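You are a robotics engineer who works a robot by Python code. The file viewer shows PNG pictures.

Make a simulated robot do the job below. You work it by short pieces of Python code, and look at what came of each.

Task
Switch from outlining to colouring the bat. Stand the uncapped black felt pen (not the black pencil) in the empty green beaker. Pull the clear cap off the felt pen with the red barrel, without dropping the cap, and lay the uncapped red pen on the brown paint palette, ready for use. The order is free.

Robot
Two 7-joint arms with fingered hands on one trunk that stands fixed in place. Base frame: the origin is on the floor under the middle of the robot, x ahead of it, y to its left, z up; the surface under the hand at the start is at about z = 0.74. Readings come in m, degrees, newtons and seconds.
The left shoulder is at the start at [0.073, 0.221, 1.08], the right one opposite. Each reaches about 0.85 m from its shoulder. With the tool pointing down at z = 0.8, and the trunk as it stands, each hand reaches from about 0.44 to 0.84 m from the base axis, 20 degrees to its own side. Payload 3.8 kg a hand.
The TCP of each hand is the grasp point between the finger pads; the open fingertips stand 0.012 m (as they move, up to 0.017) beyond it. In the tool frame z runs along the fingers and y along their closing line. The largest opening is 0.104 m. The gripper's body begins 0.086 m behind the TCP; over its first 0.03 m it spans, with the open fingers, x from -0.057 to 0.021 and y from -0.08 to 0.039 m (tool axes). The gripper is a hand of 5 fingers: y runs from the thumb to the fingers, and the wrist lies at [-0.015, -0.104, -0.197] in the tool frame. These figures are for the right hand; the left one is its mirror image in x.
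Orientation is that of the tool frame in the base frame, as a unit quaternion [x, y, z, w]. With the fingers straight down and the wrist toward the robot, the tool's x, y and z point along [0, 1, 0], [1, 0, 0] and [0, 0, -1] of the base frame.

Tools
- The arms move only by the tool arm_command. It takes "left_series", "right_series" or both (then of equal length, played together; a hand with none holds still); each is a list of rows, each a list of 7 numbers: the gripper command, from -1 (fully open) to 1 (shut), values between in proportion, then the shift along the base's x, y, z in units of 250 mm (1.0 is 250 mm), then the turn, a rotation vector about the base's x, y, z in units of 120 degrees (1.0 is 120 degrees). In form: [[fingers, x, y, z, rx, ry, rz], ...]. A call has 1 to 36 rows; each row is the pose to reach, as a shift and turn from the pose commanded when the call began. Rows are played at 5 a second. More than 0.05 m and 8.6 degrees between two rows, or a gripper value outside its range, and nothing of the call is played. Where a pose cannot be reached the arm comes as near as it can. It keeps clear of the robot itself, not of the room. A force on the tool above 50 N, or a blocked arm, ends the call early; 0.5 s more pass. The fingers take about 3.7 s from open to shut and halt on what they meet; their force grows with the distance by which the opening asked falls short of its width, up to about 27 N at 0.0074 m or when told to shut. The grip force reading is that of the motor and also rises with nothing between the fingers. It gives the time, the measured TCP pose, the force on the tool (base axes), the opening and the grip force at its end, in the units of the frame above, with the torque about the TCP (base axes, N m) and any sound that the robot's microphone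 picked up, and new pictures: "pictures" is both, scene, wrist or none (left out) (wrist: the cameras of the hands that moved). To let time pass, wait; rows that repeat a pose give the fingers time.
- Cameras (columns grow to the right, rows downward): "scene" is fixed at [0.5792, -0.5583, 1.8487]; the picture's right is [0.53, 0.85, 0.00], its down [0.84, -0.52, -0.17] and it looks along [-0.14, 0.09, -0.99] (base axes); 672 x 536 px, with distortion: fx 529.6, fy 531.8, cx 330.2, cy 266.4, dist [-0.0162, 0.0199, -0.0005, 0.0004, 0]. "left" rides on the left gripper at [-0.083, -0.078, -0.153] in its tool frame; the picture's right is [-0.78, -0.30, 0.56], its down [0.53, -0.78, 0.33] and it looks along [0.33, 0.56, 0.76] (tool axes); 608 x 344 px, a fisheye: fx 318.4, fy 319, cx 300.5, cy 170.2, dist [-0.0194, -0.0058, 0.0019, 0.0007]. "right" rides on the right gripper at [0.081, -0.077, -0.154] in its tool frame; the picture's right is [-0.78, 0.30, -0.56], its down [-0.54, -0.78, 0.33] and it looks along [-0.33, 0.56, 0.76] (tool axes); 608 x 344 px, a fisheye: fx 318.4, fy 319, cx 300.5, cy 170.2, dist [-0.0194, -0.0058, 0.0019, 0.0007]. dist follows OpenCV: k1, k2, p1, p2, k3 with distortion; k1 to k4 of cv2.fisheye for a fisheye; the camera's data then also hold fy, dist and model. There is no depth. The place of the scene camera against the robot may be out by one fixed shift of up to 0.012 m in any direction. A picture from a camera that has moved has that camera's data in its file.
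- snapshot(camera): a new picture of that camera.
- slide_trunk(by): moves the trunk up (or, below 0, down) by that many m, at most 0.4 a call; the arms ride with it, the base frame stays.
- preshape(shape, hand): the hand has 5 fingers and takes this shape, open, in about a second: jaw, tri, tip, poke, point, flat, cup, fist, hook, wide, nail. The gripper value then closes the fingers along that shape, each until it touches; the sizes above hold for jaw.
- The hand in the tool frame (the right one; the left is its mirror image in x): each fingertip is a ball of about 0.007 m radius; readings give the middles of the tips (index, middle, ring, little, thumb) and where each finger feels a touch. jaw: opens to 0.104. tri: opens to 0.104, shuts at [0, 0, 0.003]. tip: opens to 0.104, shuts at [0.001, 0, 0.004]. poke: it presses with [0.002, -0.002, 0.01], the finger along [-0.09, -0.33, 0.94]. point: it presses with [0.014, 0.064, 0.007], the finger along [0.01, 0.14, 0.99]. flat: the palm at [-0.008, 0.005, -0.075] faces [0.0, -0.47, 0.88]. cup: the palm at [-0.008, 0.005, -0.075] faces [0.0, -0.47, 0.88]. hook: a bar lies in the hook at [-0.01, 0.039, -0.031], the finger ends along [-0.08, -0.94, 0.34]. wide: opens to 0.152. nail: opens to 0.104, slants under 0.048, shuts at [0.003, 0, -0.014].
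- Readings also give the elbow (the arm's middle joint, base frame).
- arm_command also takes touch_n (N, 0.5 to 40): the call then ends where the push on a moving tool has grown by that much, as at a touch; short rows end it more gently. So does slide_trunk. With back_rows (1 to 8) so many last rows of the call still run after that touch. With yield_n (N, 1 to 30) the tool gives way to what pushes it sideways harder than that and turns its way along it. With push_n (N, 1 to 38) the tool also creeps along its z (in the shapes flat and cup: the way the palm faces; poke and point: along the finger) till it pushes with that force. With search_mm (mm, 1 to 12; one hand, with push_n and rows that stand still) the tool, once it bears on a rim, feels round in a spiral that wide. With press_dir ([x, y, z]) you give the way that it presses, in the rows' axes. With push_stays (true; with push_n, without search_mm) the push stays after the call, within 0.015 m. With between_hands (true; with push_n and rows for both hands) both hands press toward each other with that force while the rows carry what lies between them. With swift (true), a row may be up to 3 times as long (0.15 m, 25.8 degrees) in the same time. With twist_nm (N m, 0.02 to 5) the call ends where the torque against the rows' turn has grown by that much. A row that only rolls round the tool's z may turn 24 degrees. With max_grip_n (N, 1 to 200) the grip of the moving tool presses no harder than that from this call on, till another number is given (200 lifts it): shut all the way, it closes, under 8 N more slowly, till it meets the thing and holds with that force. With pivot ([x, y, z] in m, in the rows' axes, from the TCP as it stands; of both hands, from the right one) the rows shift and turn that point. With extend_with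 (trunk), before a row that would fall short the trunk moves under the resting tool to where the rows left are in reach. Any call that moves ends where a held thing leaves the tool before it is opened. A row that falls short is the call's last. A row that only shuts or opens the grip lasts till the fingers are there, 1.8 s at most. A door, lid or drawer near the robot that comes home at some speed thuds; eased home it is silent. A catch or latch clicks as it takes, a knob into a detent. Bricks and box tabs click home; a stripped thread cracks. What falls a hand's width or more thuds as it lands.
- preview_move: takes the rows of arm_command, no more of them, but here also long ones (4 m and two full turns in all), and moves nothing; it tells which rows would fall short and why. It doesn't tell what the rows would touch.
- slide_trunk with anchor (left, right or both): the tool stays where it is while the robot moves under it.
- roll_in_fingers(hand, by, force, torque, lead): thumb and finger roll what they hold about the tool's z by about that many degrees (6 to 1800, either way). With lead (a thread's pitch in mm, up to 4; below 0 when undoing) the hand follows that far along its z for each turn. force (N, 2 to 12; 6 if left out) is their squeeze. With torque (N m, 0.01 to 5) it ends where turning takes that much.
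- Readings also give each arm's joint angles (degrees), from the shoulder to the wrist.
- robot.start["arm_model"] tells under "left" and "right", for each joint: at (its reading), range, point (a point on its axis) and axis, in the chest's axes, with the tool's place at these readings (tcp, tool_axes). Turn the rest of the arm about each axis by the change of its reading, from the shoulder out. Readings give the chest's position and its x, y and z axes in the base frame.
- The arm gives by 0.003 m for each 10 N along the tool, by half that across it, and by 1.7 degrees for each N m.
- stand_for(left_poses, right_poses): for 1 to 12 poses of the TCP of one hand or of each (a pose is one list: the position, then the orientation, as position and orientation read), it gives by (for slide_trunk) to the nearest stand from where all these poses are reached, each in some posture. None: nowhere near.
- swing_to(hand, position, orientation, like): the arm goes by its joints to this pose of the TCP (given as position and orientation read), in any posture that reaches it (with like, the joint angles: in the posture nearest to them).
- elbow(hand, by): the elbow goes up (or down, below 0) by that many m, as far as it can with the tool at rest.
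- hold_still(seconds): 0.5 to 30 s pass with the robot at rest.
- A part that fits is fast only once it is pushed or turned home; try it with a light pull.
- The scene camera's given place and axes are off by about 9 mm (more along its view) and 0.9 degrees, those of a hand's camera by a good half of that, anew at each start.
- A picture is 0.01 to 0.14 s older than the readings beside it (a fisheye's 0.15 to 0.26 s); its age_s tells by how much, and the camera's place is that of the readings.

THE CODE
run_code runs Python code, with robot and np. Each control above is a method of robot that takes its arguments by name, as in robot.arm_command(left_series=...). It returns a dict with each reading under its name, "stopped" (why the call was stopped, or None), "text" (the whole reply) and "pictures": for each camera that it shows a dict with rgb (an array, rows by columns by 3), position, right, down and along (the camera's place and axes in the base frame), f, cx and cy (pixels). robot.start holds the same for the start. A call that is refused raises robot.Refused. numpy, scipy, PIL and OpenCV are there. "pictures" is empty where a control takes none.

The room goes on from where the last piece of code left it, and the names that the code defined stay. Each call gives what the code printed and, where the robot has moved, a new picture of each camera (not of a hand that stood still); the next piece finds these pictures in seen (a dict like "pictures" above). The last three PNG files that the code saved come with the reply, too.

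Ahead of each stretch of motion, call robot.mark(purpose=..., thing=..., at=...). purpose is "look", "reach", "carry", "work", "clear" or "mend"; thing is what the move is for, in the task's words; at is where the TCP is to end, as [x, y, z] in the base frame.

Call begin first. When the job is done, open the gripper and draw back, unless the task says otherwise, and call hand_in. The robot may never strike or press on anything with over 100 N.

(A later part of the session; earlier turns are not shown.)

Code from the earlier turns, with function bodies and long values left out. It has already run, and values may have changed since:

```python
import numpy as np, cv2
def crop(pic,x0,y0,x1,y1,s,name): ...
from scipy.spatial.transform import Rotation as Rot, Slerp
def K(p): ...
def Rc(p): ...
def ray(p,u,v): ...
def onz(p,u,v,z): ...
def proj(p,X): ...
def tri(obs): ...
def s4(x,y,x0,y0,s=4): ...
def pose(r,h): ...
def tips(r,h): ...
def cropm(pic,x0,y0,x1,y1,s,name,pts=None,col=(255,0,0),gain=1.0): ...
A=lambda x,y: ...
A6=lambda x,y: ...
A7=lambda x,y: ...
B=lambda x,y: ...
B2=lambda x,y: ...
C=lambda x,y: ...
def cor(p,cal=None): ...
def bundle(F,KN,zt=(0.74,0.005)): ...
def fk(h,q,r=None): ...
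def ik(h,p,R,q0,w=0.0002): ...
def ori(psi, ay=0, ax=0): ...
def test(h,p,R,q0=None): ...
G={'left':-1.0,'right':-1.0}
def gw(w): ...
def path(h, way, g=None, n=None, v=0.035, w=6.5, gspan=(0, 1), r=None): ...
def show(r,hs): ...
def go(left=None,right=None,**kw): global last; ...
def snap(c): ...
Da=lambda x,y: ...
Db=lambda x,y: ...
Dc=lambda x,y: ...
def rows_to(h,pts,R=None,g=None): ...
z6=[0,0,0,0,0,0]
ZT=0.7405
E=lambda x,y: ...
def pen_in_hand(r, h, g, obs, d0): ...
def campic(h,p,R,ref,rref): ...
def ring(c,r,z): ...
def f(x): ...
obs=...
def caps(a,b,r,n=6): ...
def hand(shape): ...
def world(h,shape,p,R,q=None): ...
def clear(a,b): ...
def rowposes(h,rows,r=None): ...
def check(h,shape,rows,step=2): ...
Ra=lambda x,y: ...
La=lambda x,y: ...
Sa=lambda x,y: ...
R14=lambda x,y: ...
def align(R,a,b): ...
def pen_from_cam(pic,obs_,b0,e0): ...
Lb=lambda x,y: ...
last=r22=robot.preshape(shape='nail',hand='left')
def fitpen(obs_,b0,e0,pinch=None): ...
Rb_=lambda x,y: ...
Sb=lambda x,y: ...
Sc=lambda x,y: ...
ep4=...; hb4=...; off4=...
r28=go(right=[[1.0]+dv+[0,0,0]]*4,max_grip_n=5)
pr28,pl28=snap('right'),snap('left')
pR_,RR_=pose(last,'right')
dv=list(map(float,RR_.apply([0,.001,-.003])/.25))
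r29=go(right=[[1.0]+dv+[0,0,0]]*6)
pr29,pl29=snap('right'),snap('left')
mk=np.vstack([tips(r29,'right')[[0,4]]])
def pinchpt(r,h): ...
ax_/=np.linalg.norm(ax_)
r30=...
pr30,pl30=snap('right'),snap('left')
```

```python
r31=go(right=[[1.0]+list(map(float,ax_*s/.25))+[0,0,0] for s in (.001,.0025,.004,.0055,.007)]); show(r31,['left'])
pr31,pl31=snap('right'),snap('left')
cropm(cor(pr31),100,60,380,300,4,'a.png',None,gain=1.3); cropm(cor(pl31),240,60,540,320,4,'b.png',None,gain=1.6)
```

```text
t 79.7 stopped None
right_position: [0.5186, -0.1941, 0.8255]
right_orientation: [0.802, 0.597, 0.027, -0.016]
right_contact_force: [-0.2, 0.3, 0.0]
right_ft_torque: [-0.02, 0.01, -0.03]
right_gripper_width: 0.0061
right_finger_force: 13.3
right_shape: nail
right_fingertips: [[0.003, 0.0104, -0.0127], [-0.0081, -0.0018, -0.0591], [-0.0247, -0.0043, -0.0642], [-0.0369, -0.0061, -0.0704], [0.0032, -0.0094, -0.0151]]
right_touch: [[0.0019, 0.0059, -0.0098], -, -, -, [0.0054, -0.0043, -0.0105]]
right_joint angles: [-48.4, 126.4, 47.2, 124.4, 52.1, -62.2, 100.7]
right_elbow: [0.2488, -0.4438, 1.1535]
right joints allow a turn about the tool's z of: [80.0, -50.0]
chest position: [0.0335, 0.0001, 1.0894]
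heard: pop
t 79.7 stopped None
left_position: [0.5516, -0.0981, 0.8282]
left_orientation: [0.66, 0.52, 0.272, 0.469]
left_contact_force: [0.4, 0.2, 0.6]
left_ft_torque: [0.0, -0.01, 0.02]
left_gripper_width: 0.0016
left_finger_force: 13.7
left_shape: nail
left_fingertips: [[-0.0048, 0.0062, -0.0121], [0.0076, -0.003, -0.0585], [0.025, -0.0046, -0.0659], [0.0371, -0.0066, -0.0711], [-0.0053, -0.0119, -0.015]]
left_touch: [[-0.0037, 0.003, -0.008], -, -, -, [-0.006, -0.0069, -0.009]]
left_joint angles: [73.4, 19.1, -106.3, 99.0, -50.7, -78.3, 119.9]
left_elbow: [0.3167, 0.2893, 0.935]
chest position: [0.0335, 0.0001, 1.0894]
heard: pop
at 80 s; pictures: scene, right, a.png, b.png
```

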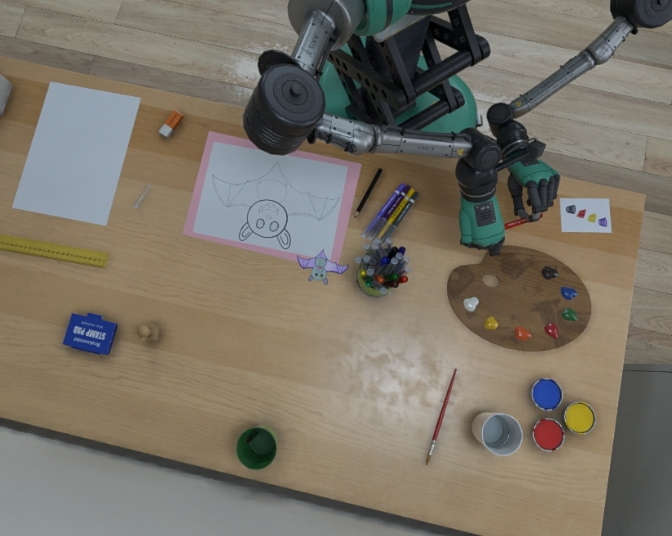

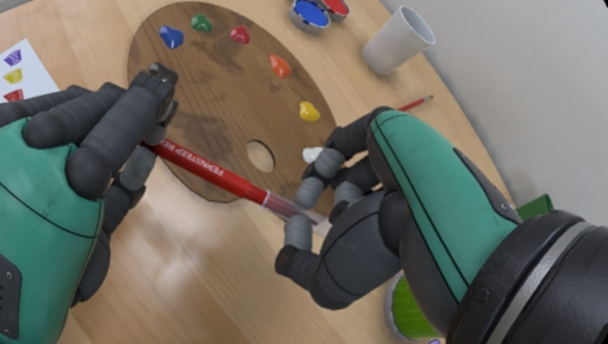

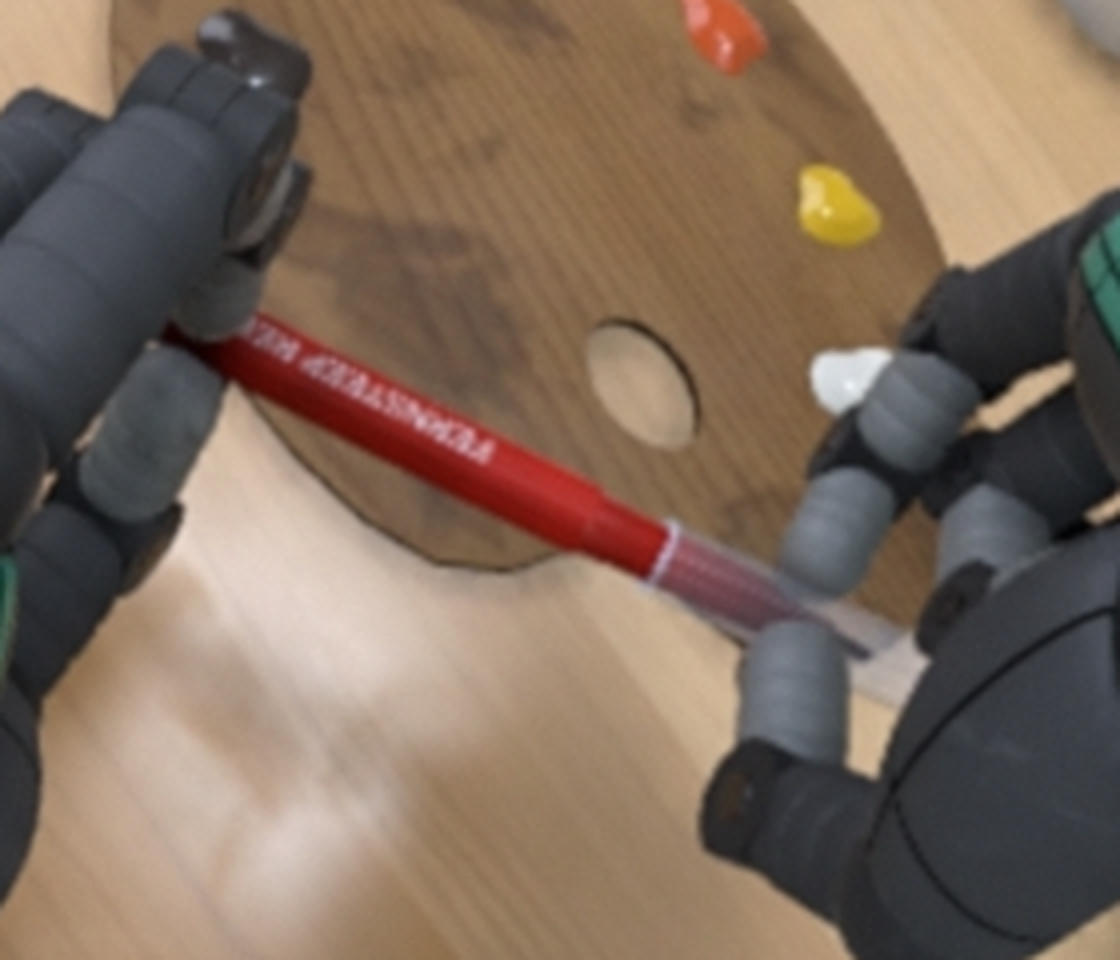

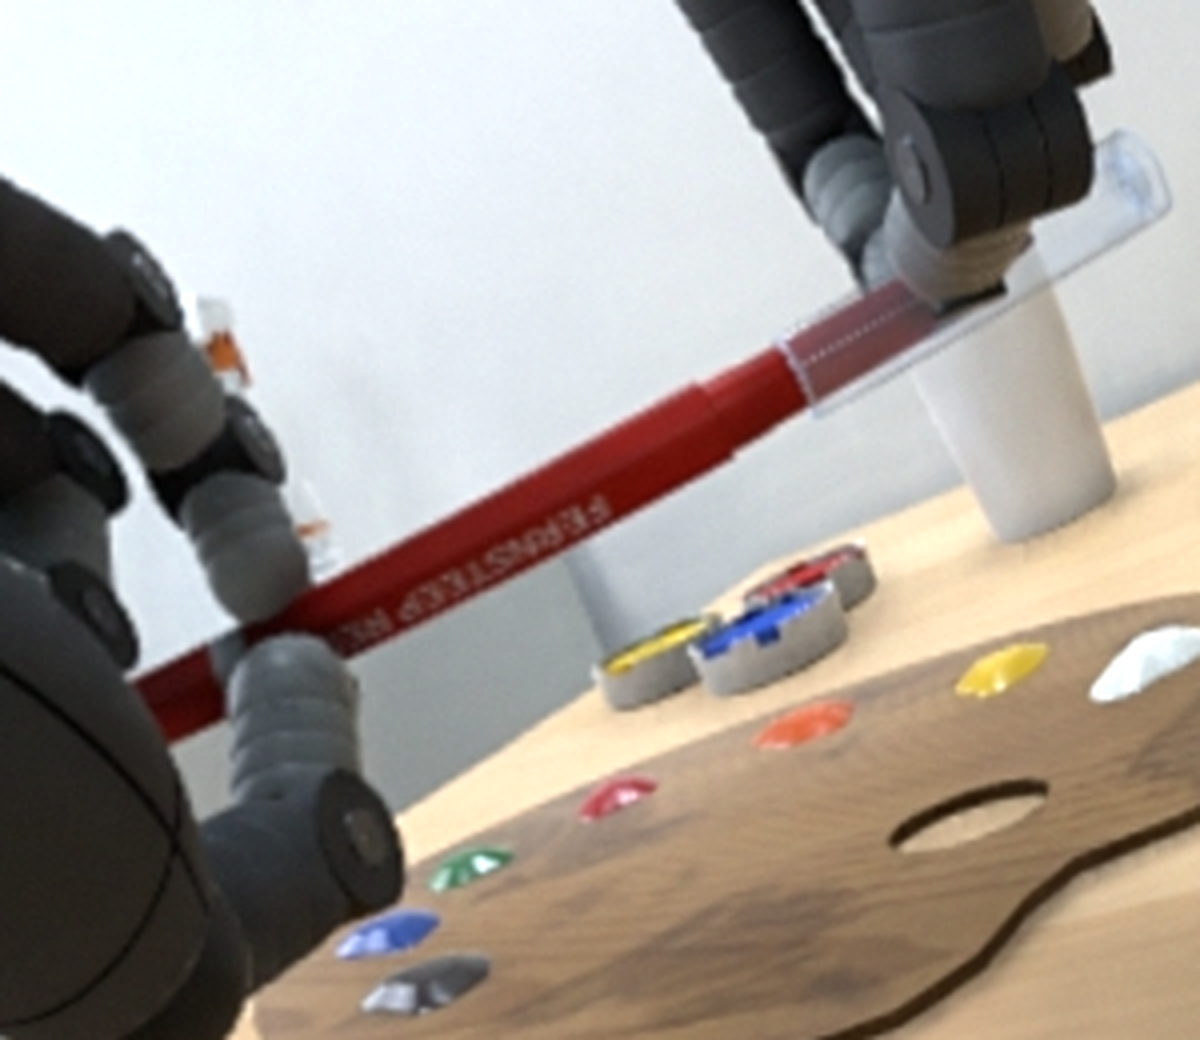

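```python
r32=go(right=[[1.0]+list(map(float,ax_*s/.25))+[0,0,0] for s in (.003,.009,.016,.024,.032,.040,.047,.051)]); show(r32,['left'])
pr32,pl32,sc32=snap('right'),snap('left'),snap('scene')
cropm(cor(pr32),40,40,380,300,4,'a.png',None,gain=1.3); cropm(cor(pl32),260,30,608,290,4,'b.png',None,gain=1.5); cropm(cor(sc32),420,160,600,360,6,'c.png',None,gain=1.3)
```

```text
t 81.5 stopped None
right_position: [0.5047, -0.2421, 0.8285]
right_orientation: [0.801, 0.597, 0.027, -0.015]
right_contact_force: [0.0, -0.8, -0.3]
right_ft_torque: [0.01, -0.04, 0.02]
right_gripper_width: 0.0061
right_finger_force: 13.1
right_shape: nail
right_fingertips: [[0.003, 0.0104, -0.0127], [-0.0081, -0.0018, -0.0591], [-0.0247, -0.0043, -0.0642], [-0.0369, -0.0061, -0.0704], [0.0032, -0.0094, -0.0151]]
right_touch: [[0.0014, 0.0055, -0.0105], -, -, -, [0.004, -0.0039, -0.0116]]
right_joint angles: [-43.5, 115.0, 42.5, 127.6, 50.6, -60.5, 92.4]
right_elbow: [0.201, -0.4769, 1.1415]
right joints allow a turn about the tool's z of: [110.0, -50.0]
chest position: [0.0334, -0.0, 1.0894]
t 81.5 stopped None
left_position: [0.5515, -0.0983, 0.8283]
left_orientation: [0.661, 0.519, 0.272, 0.469]
left_contact_force: [0.8, -0.2, 0.5]
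left_ft_torque: [-0.03, 0.01, 0.02]
left_gripper_width: 0.0016
left_finger_force: 13.7
left_shape: nail
left_fingertips: [[-0.0054, 0.0064, -0.0126], [0.0076, -0.003, -0.0585], [0.025, -0.0046, -0.0659], [0.0371, -0.0066, -0.0711], [-0.0039, -0.0116, -0.0154]]
left_touch: [[-0.0045, 0.0028, -0.0087], -, -, -, [-0.0063, -0.0068, -0.0092]]
left_joint angles: [73.4, 19.1, -106.3, 99.0, -50.7, -78.3, 120.0]
left_elbow: [0.3167, 0.2893, 0.935]
chest position: [0.0334, -0.0, 1.0894]
at 82 s; pictures: scene, right, a.png, b.png, c.png
```

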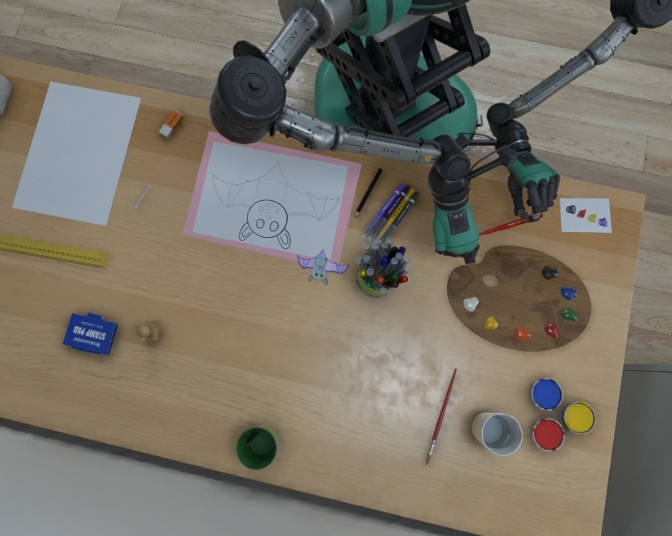

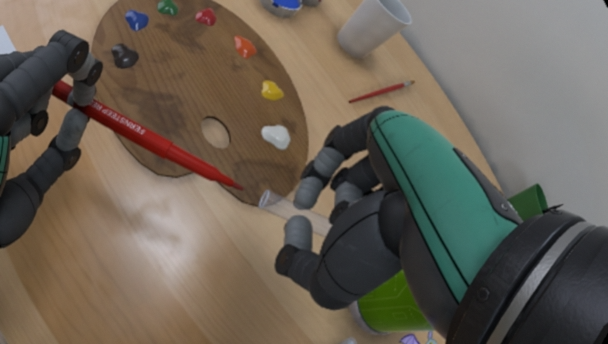

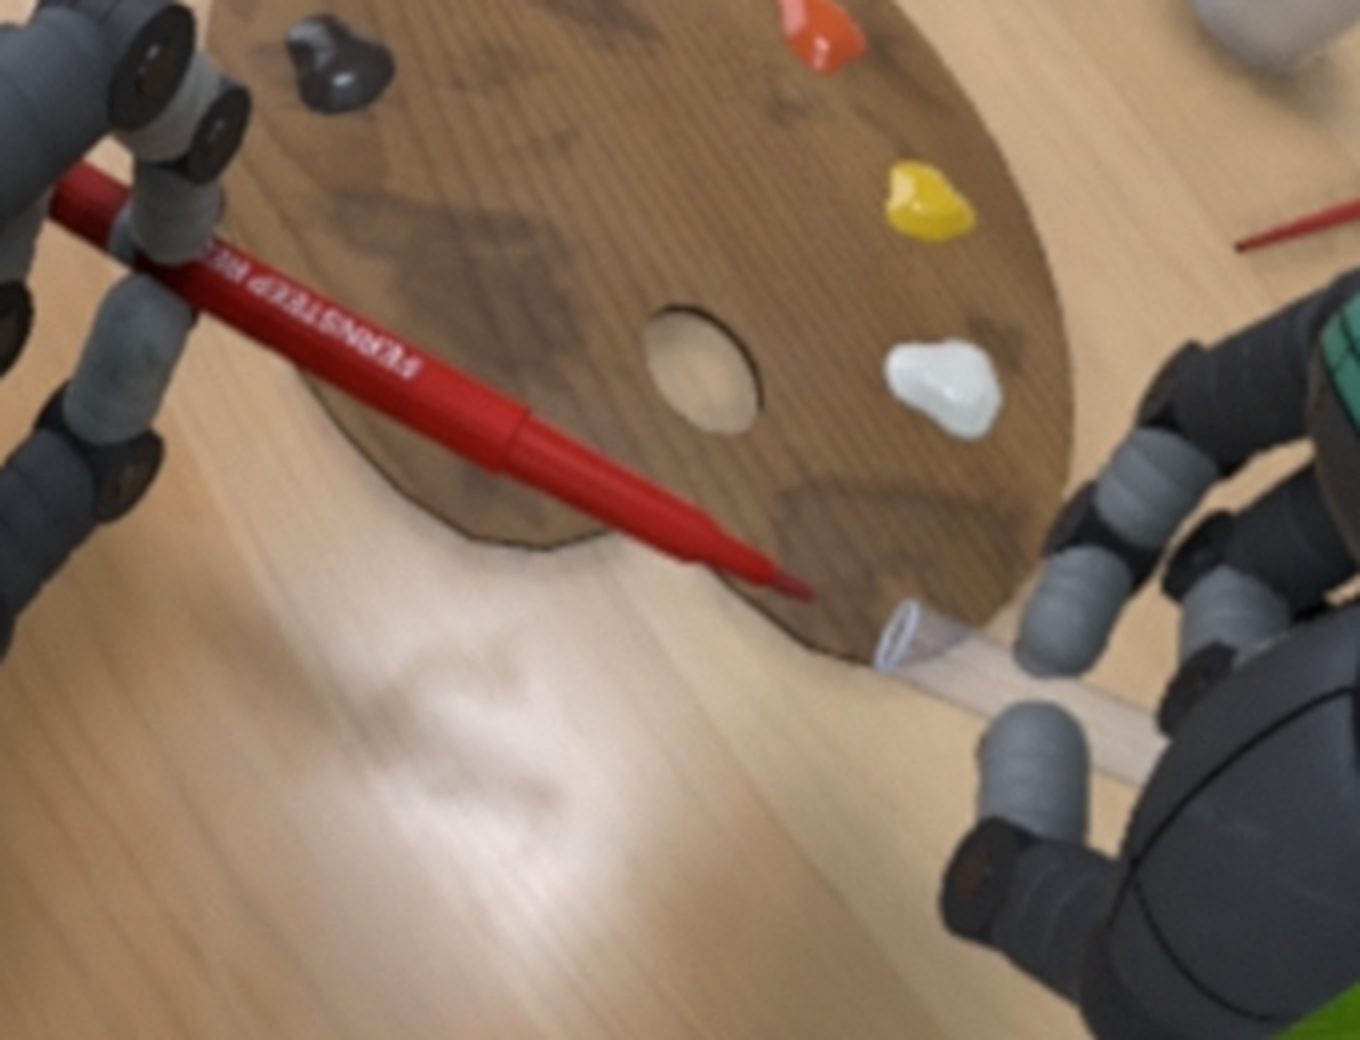

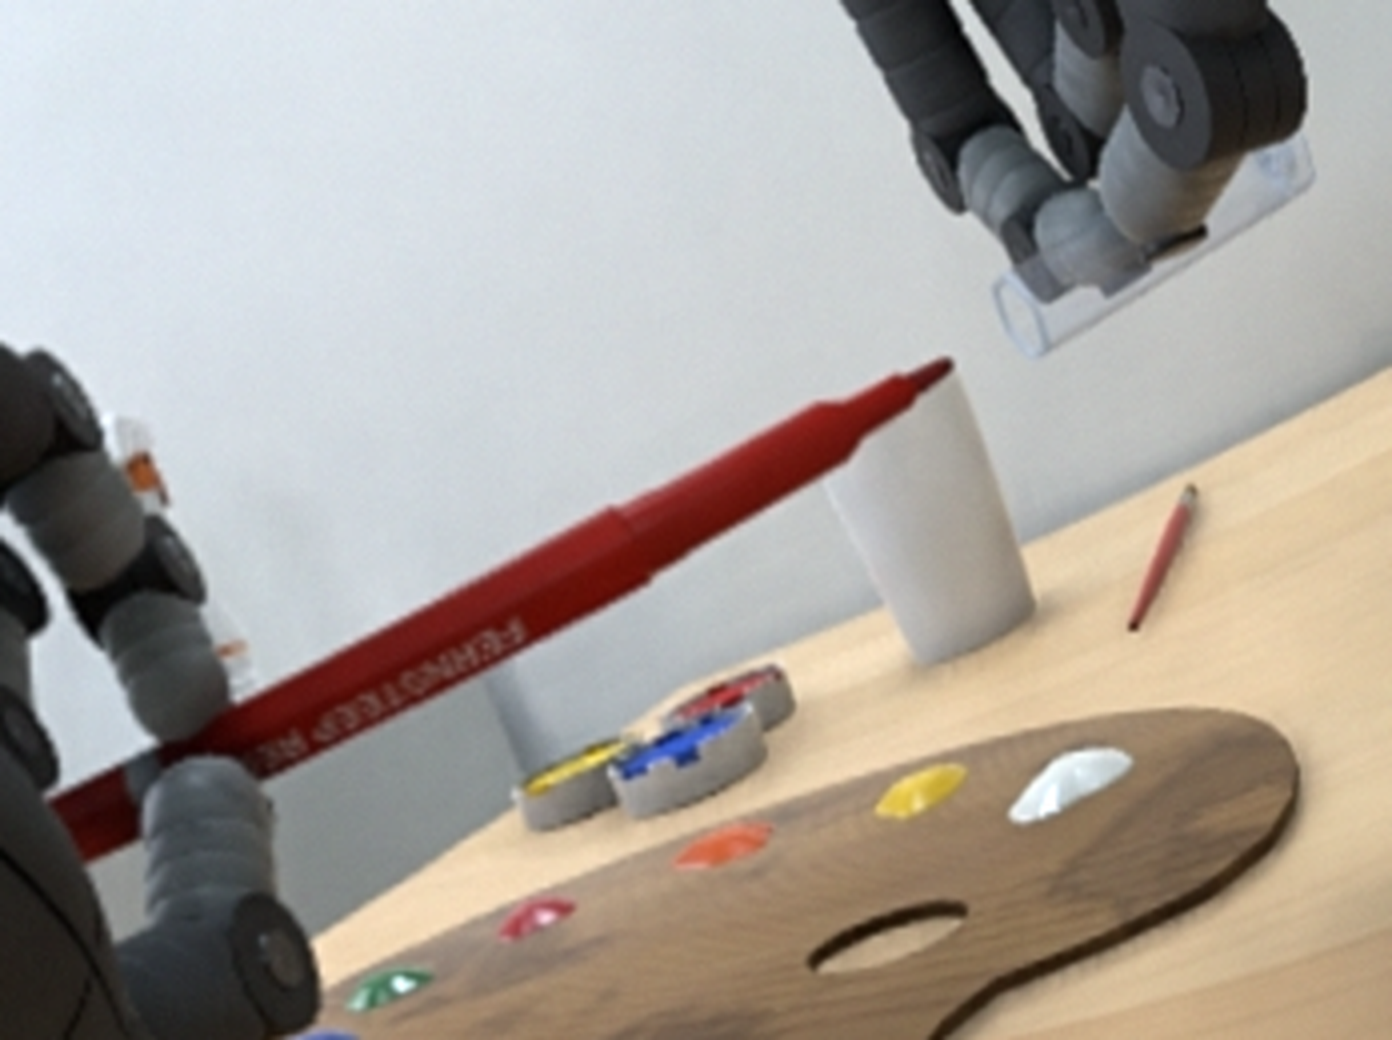

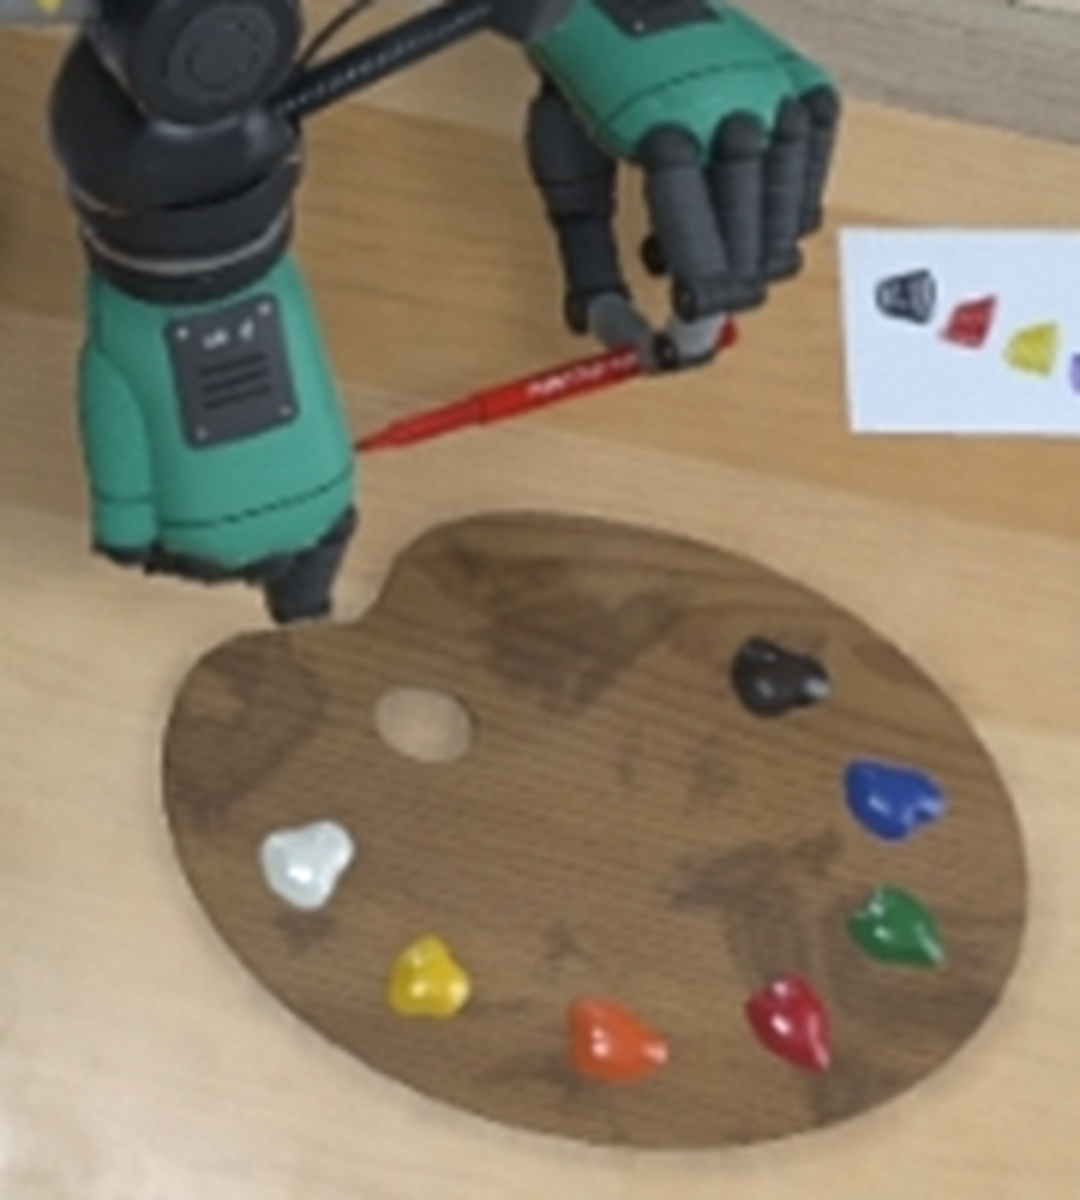

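```python
Rd=lambda x,y:np.array(s4(x,y,40,40,4)); Ld=lambda x,y:np.array(s4(x,y,260,30,4)); Sd=lambda x,y:np.array(s4(x,y,420,160,6))
hb5,ep5,off5=fitpen([(pr32,.092,Rd(513,442)),(pr32,.138,Rd(812,597)),(pr32,.024,Rd(128,232)),(sc32,.138,Sd(352,448)),(sc32,0,Sd(738,331)),(pl32,.024,Ld(148,778)),(pl32,.092,Ld(634,542)),(pl32,.138,Ld(954,363))],hb4,ep4)
pR_,RR_=pose(last,'right'); pL_,RL_=pose(last,'left')
bL=RL_.inv().apply(hb5-pL_); eL=RL_.inv().apply(ep5); print('pen in left',bL,eL,bL+eL*.033)
m_,er1=tri([(cor(pr32),*Rd(897,635)),(dict(cor(pl32),position=cor(pl32)['position']-off5),*Ld(1017,316))])
cm,ce_,_=fitpen([(pr32,0,Rd(897,635)),(dict(pl32,position=pl32['position']-off5),0,Ld(1017,316)),(dict(pl32,position=pl32['position']-off5),.055,Ld(1295,150))],m_,ax_,pR_+RR_.apply([.003,.0008,-.009]))
cR=RR_.inv().apply(ce_); print('cap in right',RR_.inv().apply(cm-pR_),cR,ce_)
c=cor(sc32); BL={n:onz(c,*Sd(x,y),ZT+.006) for n,(x,y) in dict(white=(306,862),yellow=(428,980),orange=(612,1040),red=(792,1020),green=(895,927),blue=(890,798),black=(775,678),hole=(424,723)).items()}; print(BL)
# cap
lev=np.array([ce_[0],ce_[1],0]); lev/=np.linalg.norm(lev); RRd=align(RR_,cR,lev); print('tool y',RRd.apply([0,1,0]),'z',RRd.apply([0,0,1]))
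pRd=np.array([.495,-.245,ZT+.0052])-RRd.apply([.003,.0008,-.009])
qd,_,_=ik('right',pRd,RRd,last['right_joint angles']); W=world('right','nail',pRd,RRd,qd)
print(pRd,np.round(qd),'pot',clear(W,obs),'left',clear(W,world('left','nail',pL_,RL_,last['left_joint angles'])),'pen',min(clear(world('right','nail',pR_+(pRd-pR_)*t,RRd),np.array([hb5+ep5*s for s in np.linspace(0,.138,20)]))[0] for t in np.linspace(0,1,8)))
# pen
def frame(e_t,head,roll=0):
    ew=np.array([np.cos(np.radians(head)),np.sin(np.radians(head)),0]); zt=np.array([0,0,1.]); zt=zt-e_t*(zt@e_t); zt/=np.linalg.norm(zt)
    zw=Rot.from_rotvec(ew*np.radians(roll)).apply([0,0,-1.])
    return Rot.from_matrix(np.c_[ew,zw,np.cross(ew,zw)]@np.c_[e_t,zt,np.cross(e_t,zt)].T)
for head,ctr in ((-115,(.672,-.170)),(-125,(.674,-.170))):
  for roll in (0,10,20):
    Rp=frame(eL,head,roll); ew=Rp.apply(eL); b=np.array([*ctr,ZT+.003+.005])-ew*.069; pp_=b-Rp.apply(bL)
    q,e_,_=ik('left',pp_,Rp,last['left_joint angles'])
    print(head,roll,pp_,Rp.apply([0,0,1]),np.round(q),round(e_,4),{n:round(min(np.linalg.norm((b+ew*s-v)[:2]) for s in np.linspace(0,.138,30)),3) for n,v in BL.items()})
    print(robot.preview_move(left_series=path('left',[(pp_+[0,0,.03],Rp),(pp_,Rp)]))['text'].split('\n')[0])
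```

```text
cost 13.589725784395485 left off [ 0.0025  0.0065 -0.0003] scene off [0.0024 0.0034 0.0008]
pen in left [ 0.0231  0.0005 -0.0123] [-0.9931 -0.0451  0.108 ] [-0.0096 -0.001  -0.0087]
cost 0.3473247223860391 left off [0.0014 0.0011 0.0008] scene off [ 0. -0. -0.]
cap in right [ 0.0245  0.0014 -0.0074] [-0.9954  0.0007 -0.0963] [-0.2855 -0.9577  0.0352]
{'white': array([ 0.6239, -0.2636,  0.7465]), 'yellow': array([ 0.679 , -0.2513,  0.7465]), 'orange': array([ 0.7288, -0.21  ,  0.7465]), 'red': array([ 0.7559, -0.1544,  0.7465]), 'green': array([ 0.7491, -0.1062,  0.7465]), 'blue': array([ 0.7126, -0.0814,  0.7465]), 'black': array([ 0.6579, -0.0904,  0.7465]), 'hole': array([ 0.6061, -0.202 ,  0.7465])}
tool y [ 0.9581 -0.2863  0.0082] z [ 0.0354  0.0899 -0.9953]
[ 0.4937 -0.2468  0.7364] [-58. 117.  40. 124.  32. -53. 105.] pot (0.0438, 32, 87) left (0.0585, 7, 15) pen 0.0214
-115 0 [ 0.6914 -0.1297  0.7388] [-0.0456 -0.0979 -0.9942] [ 81. -21. -46.  16.  34. -45.  12.] 0.0003 {'white': np.float64(0.036), 'yellow': np.float64(0.041), 'orange': np.float64(0.068), 'red': np.float64(0.069), 'green': np.float64(0.048), 'blue': np.float64(0.028), 'black': np.float64(0.047), 'hole': np.float64(0.046)}
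every row is in reach
-115 10 [ 0.6929 -0.1304  0.739 ] [ 0.1108 -0.1708 -0.9791] [ 77.  -4. -74.  43.  41. -39.  35.] 0.0 {'white': np.float64(0.036), 'yellow': np.float64(0.041), 'orange': np.float64(0.068), 'red': np.float64(0.069), 'green': np.float64(0.048), 'blue': np.float64(0.028), 'black': np.float64(0.047), 'hole': np.float64(0.046)}
every row is in reach
-115 20 [ 0.6944 -0.1311  0.7396] [ 0.2625 -0.2416 -0.9342] [  90.    1. -109.   53.   32.  -25.   79.] 0.0 {'white': np.float64(0.036), 'yellow': np.float64(0.041), 'orange': np.float64(0.068), 'red': np.float64(0.069), 'green': np.float64(0.048), 'blue': np.float64(0.028), 'black': np.float64(0.047), 'hole': np.float64(0.046)}
every row is in reach
-125 0 [ 0.7001 -0.1337  0.7388] [-0.0619 -0.0884 -0.9942] [ 82. -22. -36.  11.  37. -43.  -7.] 0.0091 {'white': np.float64(0.039), 'yellow': np.float64(0.051), 'orange': np.float64(0.068), 'red': np.float64(0.058), 'green': np.float64(0.036), 'blue': np.float64(0.032), 'black': np.float64(0.059), 'hole': np.float64(0.037)}
left hand would fall short: row 14, 15, 16 (row 14: the arm is stretched; short by 0.01 m and 2.0 degrees; the last pose is in reach with the trunk moved by -0.15 m; with extend_with the robot looks for a place from which the rows are in reach)
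-125 10 [ 0.7015 -0.1347  0.739 ] [ 0.0795 -0.1875 -0.9791] [ 75. -11. -55.  30.  48. -37.   2.] 0.0001 {'white': np.float64(0.039), 'yellow': np.float64(0.051), 'orange': np.float64(0.068), 'red': np.float64(0.058), 'green': np.float64(0.036), 'blue': np.float64(0.032), 'black': np.float64(0.059), 'hole': np.float64(0.037)}
every row is in reach
-125 20 [ 0.7028 -0.1356  0.7396] [ 0.2166 -0.2835 -0.9342] [ 84.  -0. -94.  44.  59. -18.  31.] 0.0001 {'white': np.float64(0.039), 'yellow': np.float64(0.051), 'orange': np.float64(0.068), 'red': np.float64(0.058), 'green': np.float64(0.036), 'blue': np.float64(0.032), 'black': np.float64(0.059), 'hole': np.float64(0.037)}
every row is in reach
at 82 s; pictures: scene
```

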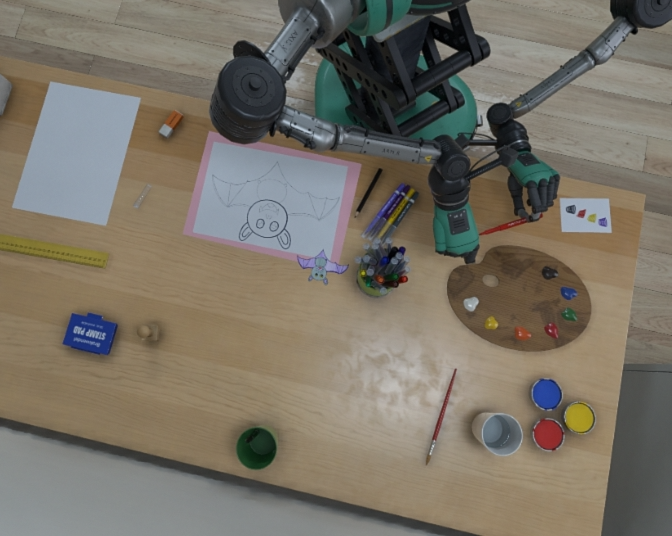

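```python
robot.mark(purpose='carry',thing='clear cap (lay it on the table)',at=list(map(float,pRd)))
rows=path('right',[(pRd+[0,0,.008],RRd)],v=.012)
rows+=rows_to('right',[pRd+[0,0,z] for z in (.006,.004,.003,.002,.001,0,-.001,-.002,-.003,-.004,-.005)],RRd)
pv=robot.preview_move(right_series=rows); print(len(rows),pv['text'])
if pv['text'].startswith('every'):
    r33=go(right=rows,touch_n=1.8); show(r33,['left'])
    pr33,pl33=snap('right'),snap('left')
    cropm(cor(pr33),200,120,380,300,5,'a.png',None,gain=1.4); cropm(cor(pl33),400,100,608,300,5,'b.png',None,gain=1.5)
```

```text
21 every row is in reach
right fingertips at the last pose, as now bent (base frame): [[0.506, -0.247, 0.745], [0.488, -0.259, 0.79], [0.481, -0.275, 0.794], [0.476, -0.286, 0.798], [0.486, -0.242, 0.747]]
t 87.7 stopped stopped in row 21 (right hand): the force on the tool changed by as much as was asked; the commanded pose now lies on the row's line, as far along as the tool got
right_position: [0.4948, -0.2452, 0.7347]
right_orientation: [0.801, 0.597, 0.041, -0.021]
right_contact_force: [-0.1, -0.6, 1.3]
right_ft_torque: [0.02, 0.01, 0.04]
right_gripper_width: 0.0061
right_finger_force: 13.7
right_shape: nail
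right_fingertips: [[0.0029, 0.011, -0.0139], [-0.0081, -0.0018, -0.0591], [-0.0247, -0.0043, -0.0642], [-0.0369, -0.0061, -0.0704], [0.0031, -0.0097, -0.0152]]
right_touch: [[0.0018, 0.0057, -0.0103], -, -, -, [0.0029, -0.0052, -0.0118]]
right_joint angles: [-52.1, 121.0, 32.6, 123.9, 31.9, -51.2, 110.6]
right_elbow: [0.2336, -0.4637, 1.1273]
right joints allow a turn about the tool's z of: [100.0, -190.0]
chest position: [0.0341, 0.0002, 1.089]
stopped in row 21 (right hand): the force on the tool changed by as much as was asked; the commanded pose now lies on the row's line, as far along as the tool got
t 87.7 stopped stopped in row 21 (right hand): the force on the tool changed by as much as was asked; the commanded pose now lies on the row's line, as far along as the tool got
left_position: [0.5514, -0.0982, 0.8283]
left_orientation: [0.66, 0.52, 0.272, 0.469]
left_contact_force: [0.6, -0.2, 0.4]
left_ft_torque: [0.01, 0.02, -0.03]
left_gripper_width: 0.0017
left_finger_force: 13.7
left_shape: nail
left_fingertips: [[-0.004, 0.007, -0.013], [0.0076, -0.003, -0.0585], [0.025, -0.0046, -0.0659], [0.0371, -0.0066, -0.0711], [-0.0026, -0.0125, -0.0149]]
left_touch: [[-0.0015, 0.0015, -0.0079], -, -, -, [-0.0034, -0.007, -0.0093]]
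left_joint angles: [73.5, 19.2, -106.2, 99.3, -50.6, -78.3, 119.7]
left_elbow: [0.3179, 0.2922, 0.9326]
chest position: [0.0341, 0.0002, 1.089]
stopped in row 21 (right hand): the force on the tool changed by as much as was asked; the commanded pose now lies on the row's line, as far along as the tool got
at 88 s; pictures: scene, right, a.png, b.png
```

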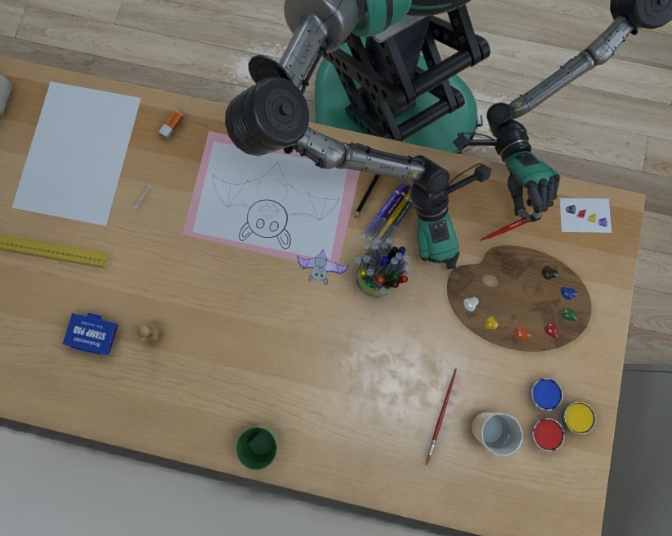

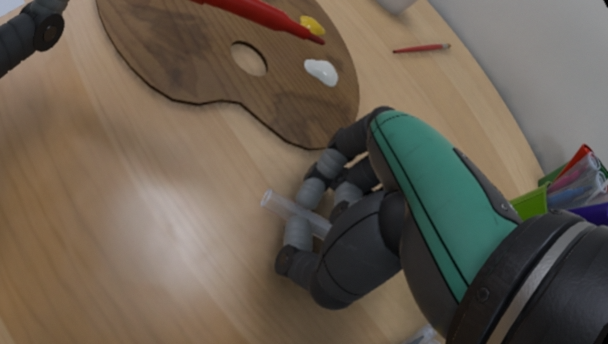

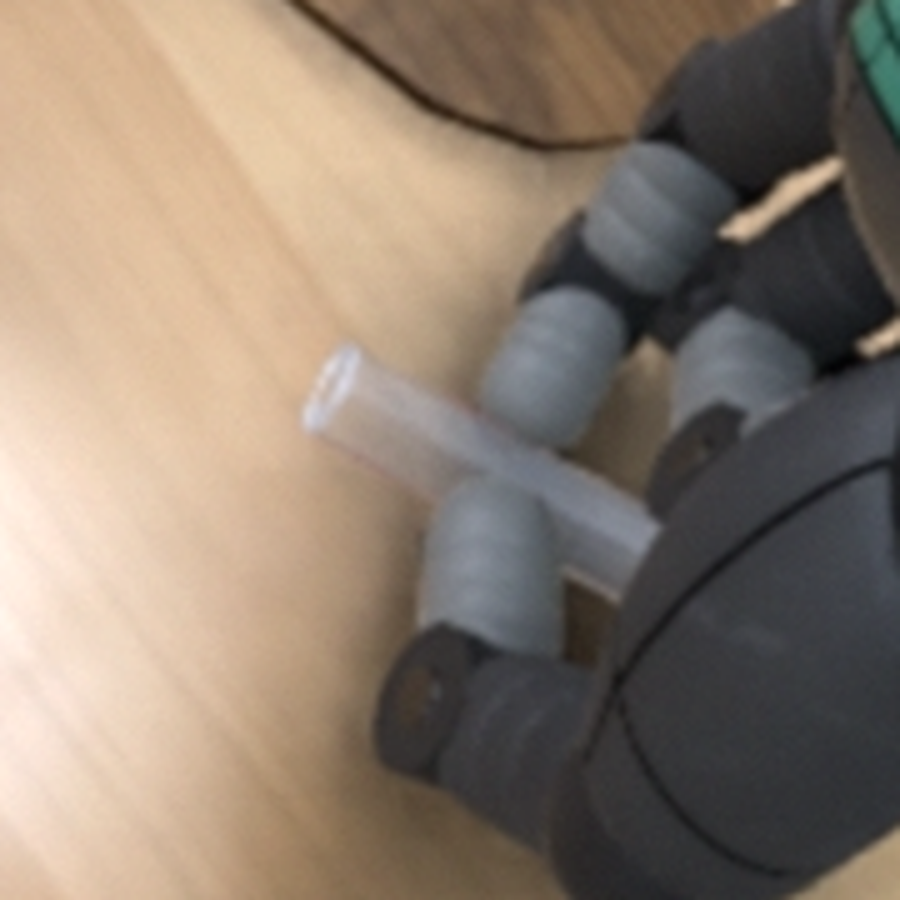

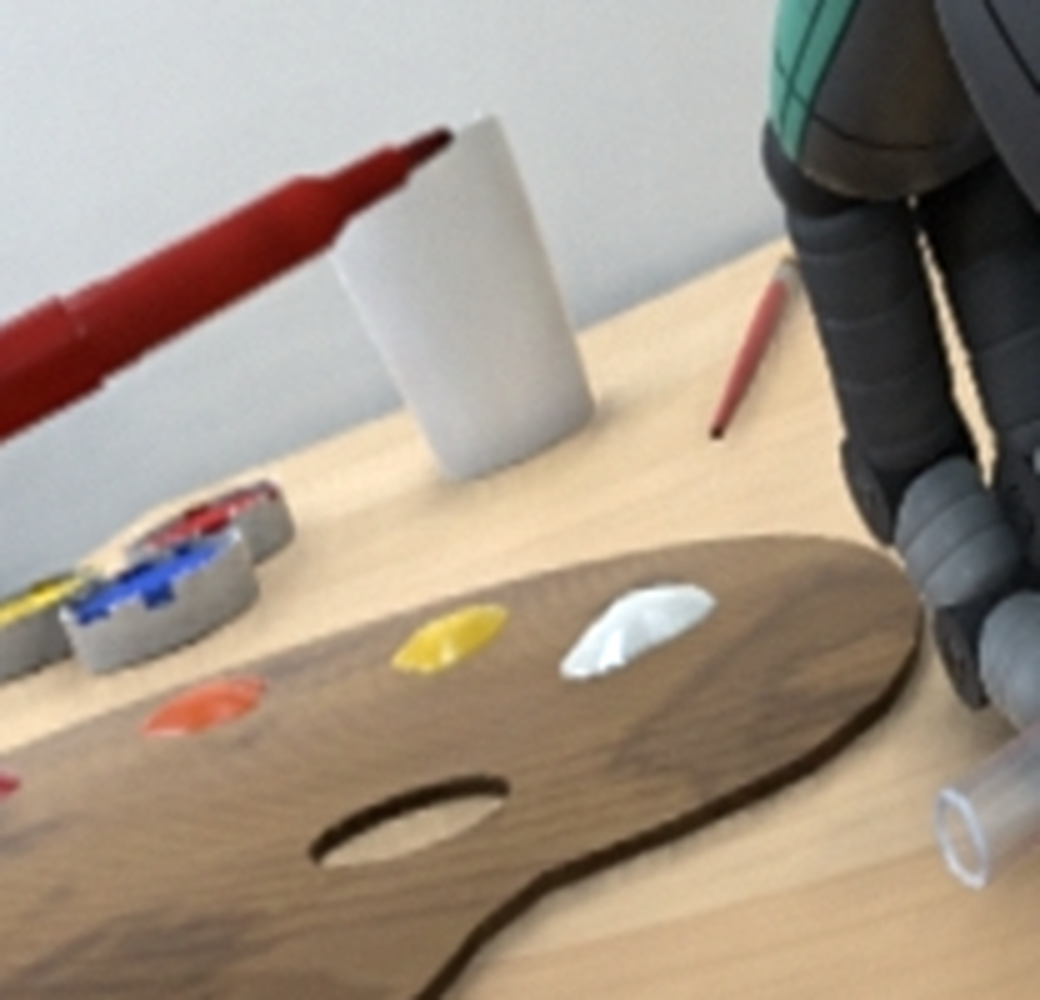

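```python
p0,Q0=pose(last,'right'); rest=[.36,-.37,1.0]
robot.mark(purpose='clear',thing='clear cap on the table',at=rest)
r34=go(right=[[gw(.022)]+z6]*2)
pr34=snap('right'); cropm(cor(pr34),200,120,380,300,4,'a.png',None,gain=1.4)
if 'right_touch' not in r34 or r34['right_gripper_width']>.017:
    p0,Q0=pose(last,'right'); sl=Slerp([0,1],Rot.concatenate([Q0,ori(0)]))
    rows=[[G['right'],0,0,z/.25,0,0,0] for z in ()]+path('right',[(p0+[0,0,.03],Q0),([.455,-.255,.90],sl(.4)),(rest,sl(1.))],v=.028,g=-1.0,gspan=(.35,1))
    pv=robot.preview_move(right_series=rows); print(len(rows),pv['text']); check('right','nail',rows,3)
    WL=world('left','nail',*pose(last,'left'),last['left_joint angles']); cl=min(clear(world('right','nail',*a),WL)[0] for a in rowposes('right',rows)); print(cl)
    if pv['text'].startswith('every') and cl>.03:
        r35=go(right=rows); show(r35,['left'])
        pr35,pl35,sc35=snap('right'),snap('left'),snap('scene')
        cropm(cor(pl35),260,30,608,290,4,'b.png',None,gain=1.5); cropm(cor(sc35),420,160,600,360,6,'c.png',None,gain=1.3)
```

```text
t 89.4 stopped None
right_position: [0.495, -0.2453, 0.7342]
right_orientation: [0.801, 0.597, 0.041, -0.021]
right_contact_force: [0.1, -0.2, -0.3]
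right_mean force: [-0.07, -0.13, 0.76]
right_ft_torque: [-0.02, -0.01, -0.02]
right_gripper_width: 0.0225
right_finger_force: 0.0
right_shape: nail
right_fingertips: [[0.0028, 0.0197, -0.014], [-0.0077, -0.0039, -0.0475], [-0.0251, -0.006, -0.0567], [-0.0363, -0.0075, -0.063], [0.0029, -0.0187, -0.0157]]
right_joint angles: [-52.2, 121.1, 32.6, 123.8, 31.9, -51.3, 110.6]
right_elbow: [0.2336, -0.4637, 1.1273]
right joints allow a turn about the tool's z of: [100.0, -190.0]
chest position: [0.0343, 0.0002, 1.089]
17 every row is in reach
right fingertips at the last pose, as now bent (base frame): [[0.379, -0.368, 1.014], [0.356, -0.379, 1.048], [0.354, -0.396, 1.056], [0.352, -0.407, 1.062], [0.341, -0.368, 1.015]]
0 [ 0.495  -0.2453  0.738 ] [-52. 121.  33. 124.  32. -52. 110.] 0.0 el [ 0.2323 -0.4625  1.1286] pot 0.0457 minz 0.744
3 [ 0.4923 -0.2458  0.794 ] [-40. 116.  32. 129.  42. -54. 100.] 0.0 el [ 0.2033 -0.4754  1.1463] pot 0.0421 minz 0.8
6 [ 0.4683 -0.2511  0.8716] [-24. 105.  32. 136.  56. -62.  81.] 0.0 el [ 0.1471 -0.4991  1.137 ] pot 0.0449 minz 0.878
9 [ 0.4376 -0.2669  0.9293] [-14.  91.  37. 141.  66. -75.  63.] 0.0 el [ 0.1035 -0.5126  1.0878] pot 0.0772 minz 0.936
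12 [ 0.3973 -0.3166  0.9749] [-10.  72.  50. 142.  74. -90.  41.] 0.0 el [ 0.0642 -0.5058  1.011 ] pot 0.1005 minz 0.951
15 [ 0.3625 -0.3664  0.9987] [  -9.   62.   61.  140.   80. -100.   25.] 0.0 el [ 0.0451 -0.4913  0.9701] pot 0.1201 minz 0.91
16 [ 0.36 -0.37  1.  ] [  -9.   62.   61.  140.   80. -101.   24.] 0.0 el [ 0.0441 -0.4903  0.9679] pot 0.1216 minz 0.908
0.0564
t 93.3 stopped None
right_position: [0.359, -0.372, 0.9987]
right_orientation: [0.709, 0.705, 0.001, -0.004]
right_contact_force: [-0.9, 0.8, 0.7]
right_ft_torque: [-0.02, -0.04, -0.03]
right_gripper_width: 0.0924
right_finger_force: 0.1
right_shape: nail
right_fingertips: [[0.0002, 0.0597, 0.002], [-0.0077, -0.0039, -0.0475], [-0.0257, -0.0065, -0.0549], [-0.0363, -0.0081, -0.062], [0.0003, -0.0603, 0.0015]]
right_joint angles: [-3.4, 60.2, 57.5, 139.4, 79.1, -103.6, 23.9]
right_elbow: [0.0546, -0.4874, 0.9591]
right joints allow a turn about the tool's z of: [50.0, -200.0]
chest position: [0.0338, -0.0004, 1.0893]
t 93.3 stopped None
left_position: [0.5516, -0.0983, 0.8283]
left_orientation: [0.66, 0.52, 0.272, 0.469]
left_contact_force: [0.8, 0.1, -0.4]
left_ft_torque: [0.01, -0.02, 0.02]
left_gripper_width: 0.002
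left_finger_force: 13.9
left_shape: nail
left_fingertips: [[-0.004, 0.007, -0.013], [0.0076, -0.003, -0.0585], [0.025, -0.0046, -0.0659], [0.0371, -0.0066, -0.0711], [-0.0003, -0.0123, -0.0148]]
left_touch: [[-0.0015, 0.0029, -0.0081], -, -, -, [-0.0017, -0.0067, -0.0102]]
left_joint angles: [73.4, 19.1, -106.2, 99.1, -50.7, -78.3, 119.8]
left_elbow: [0.3199, 0.2916, 0.9346]
chest position: [0.0338, -0.0004, 1.0893]
at 93 s; pictures: scene, right, a.png, b.png, c.png
```

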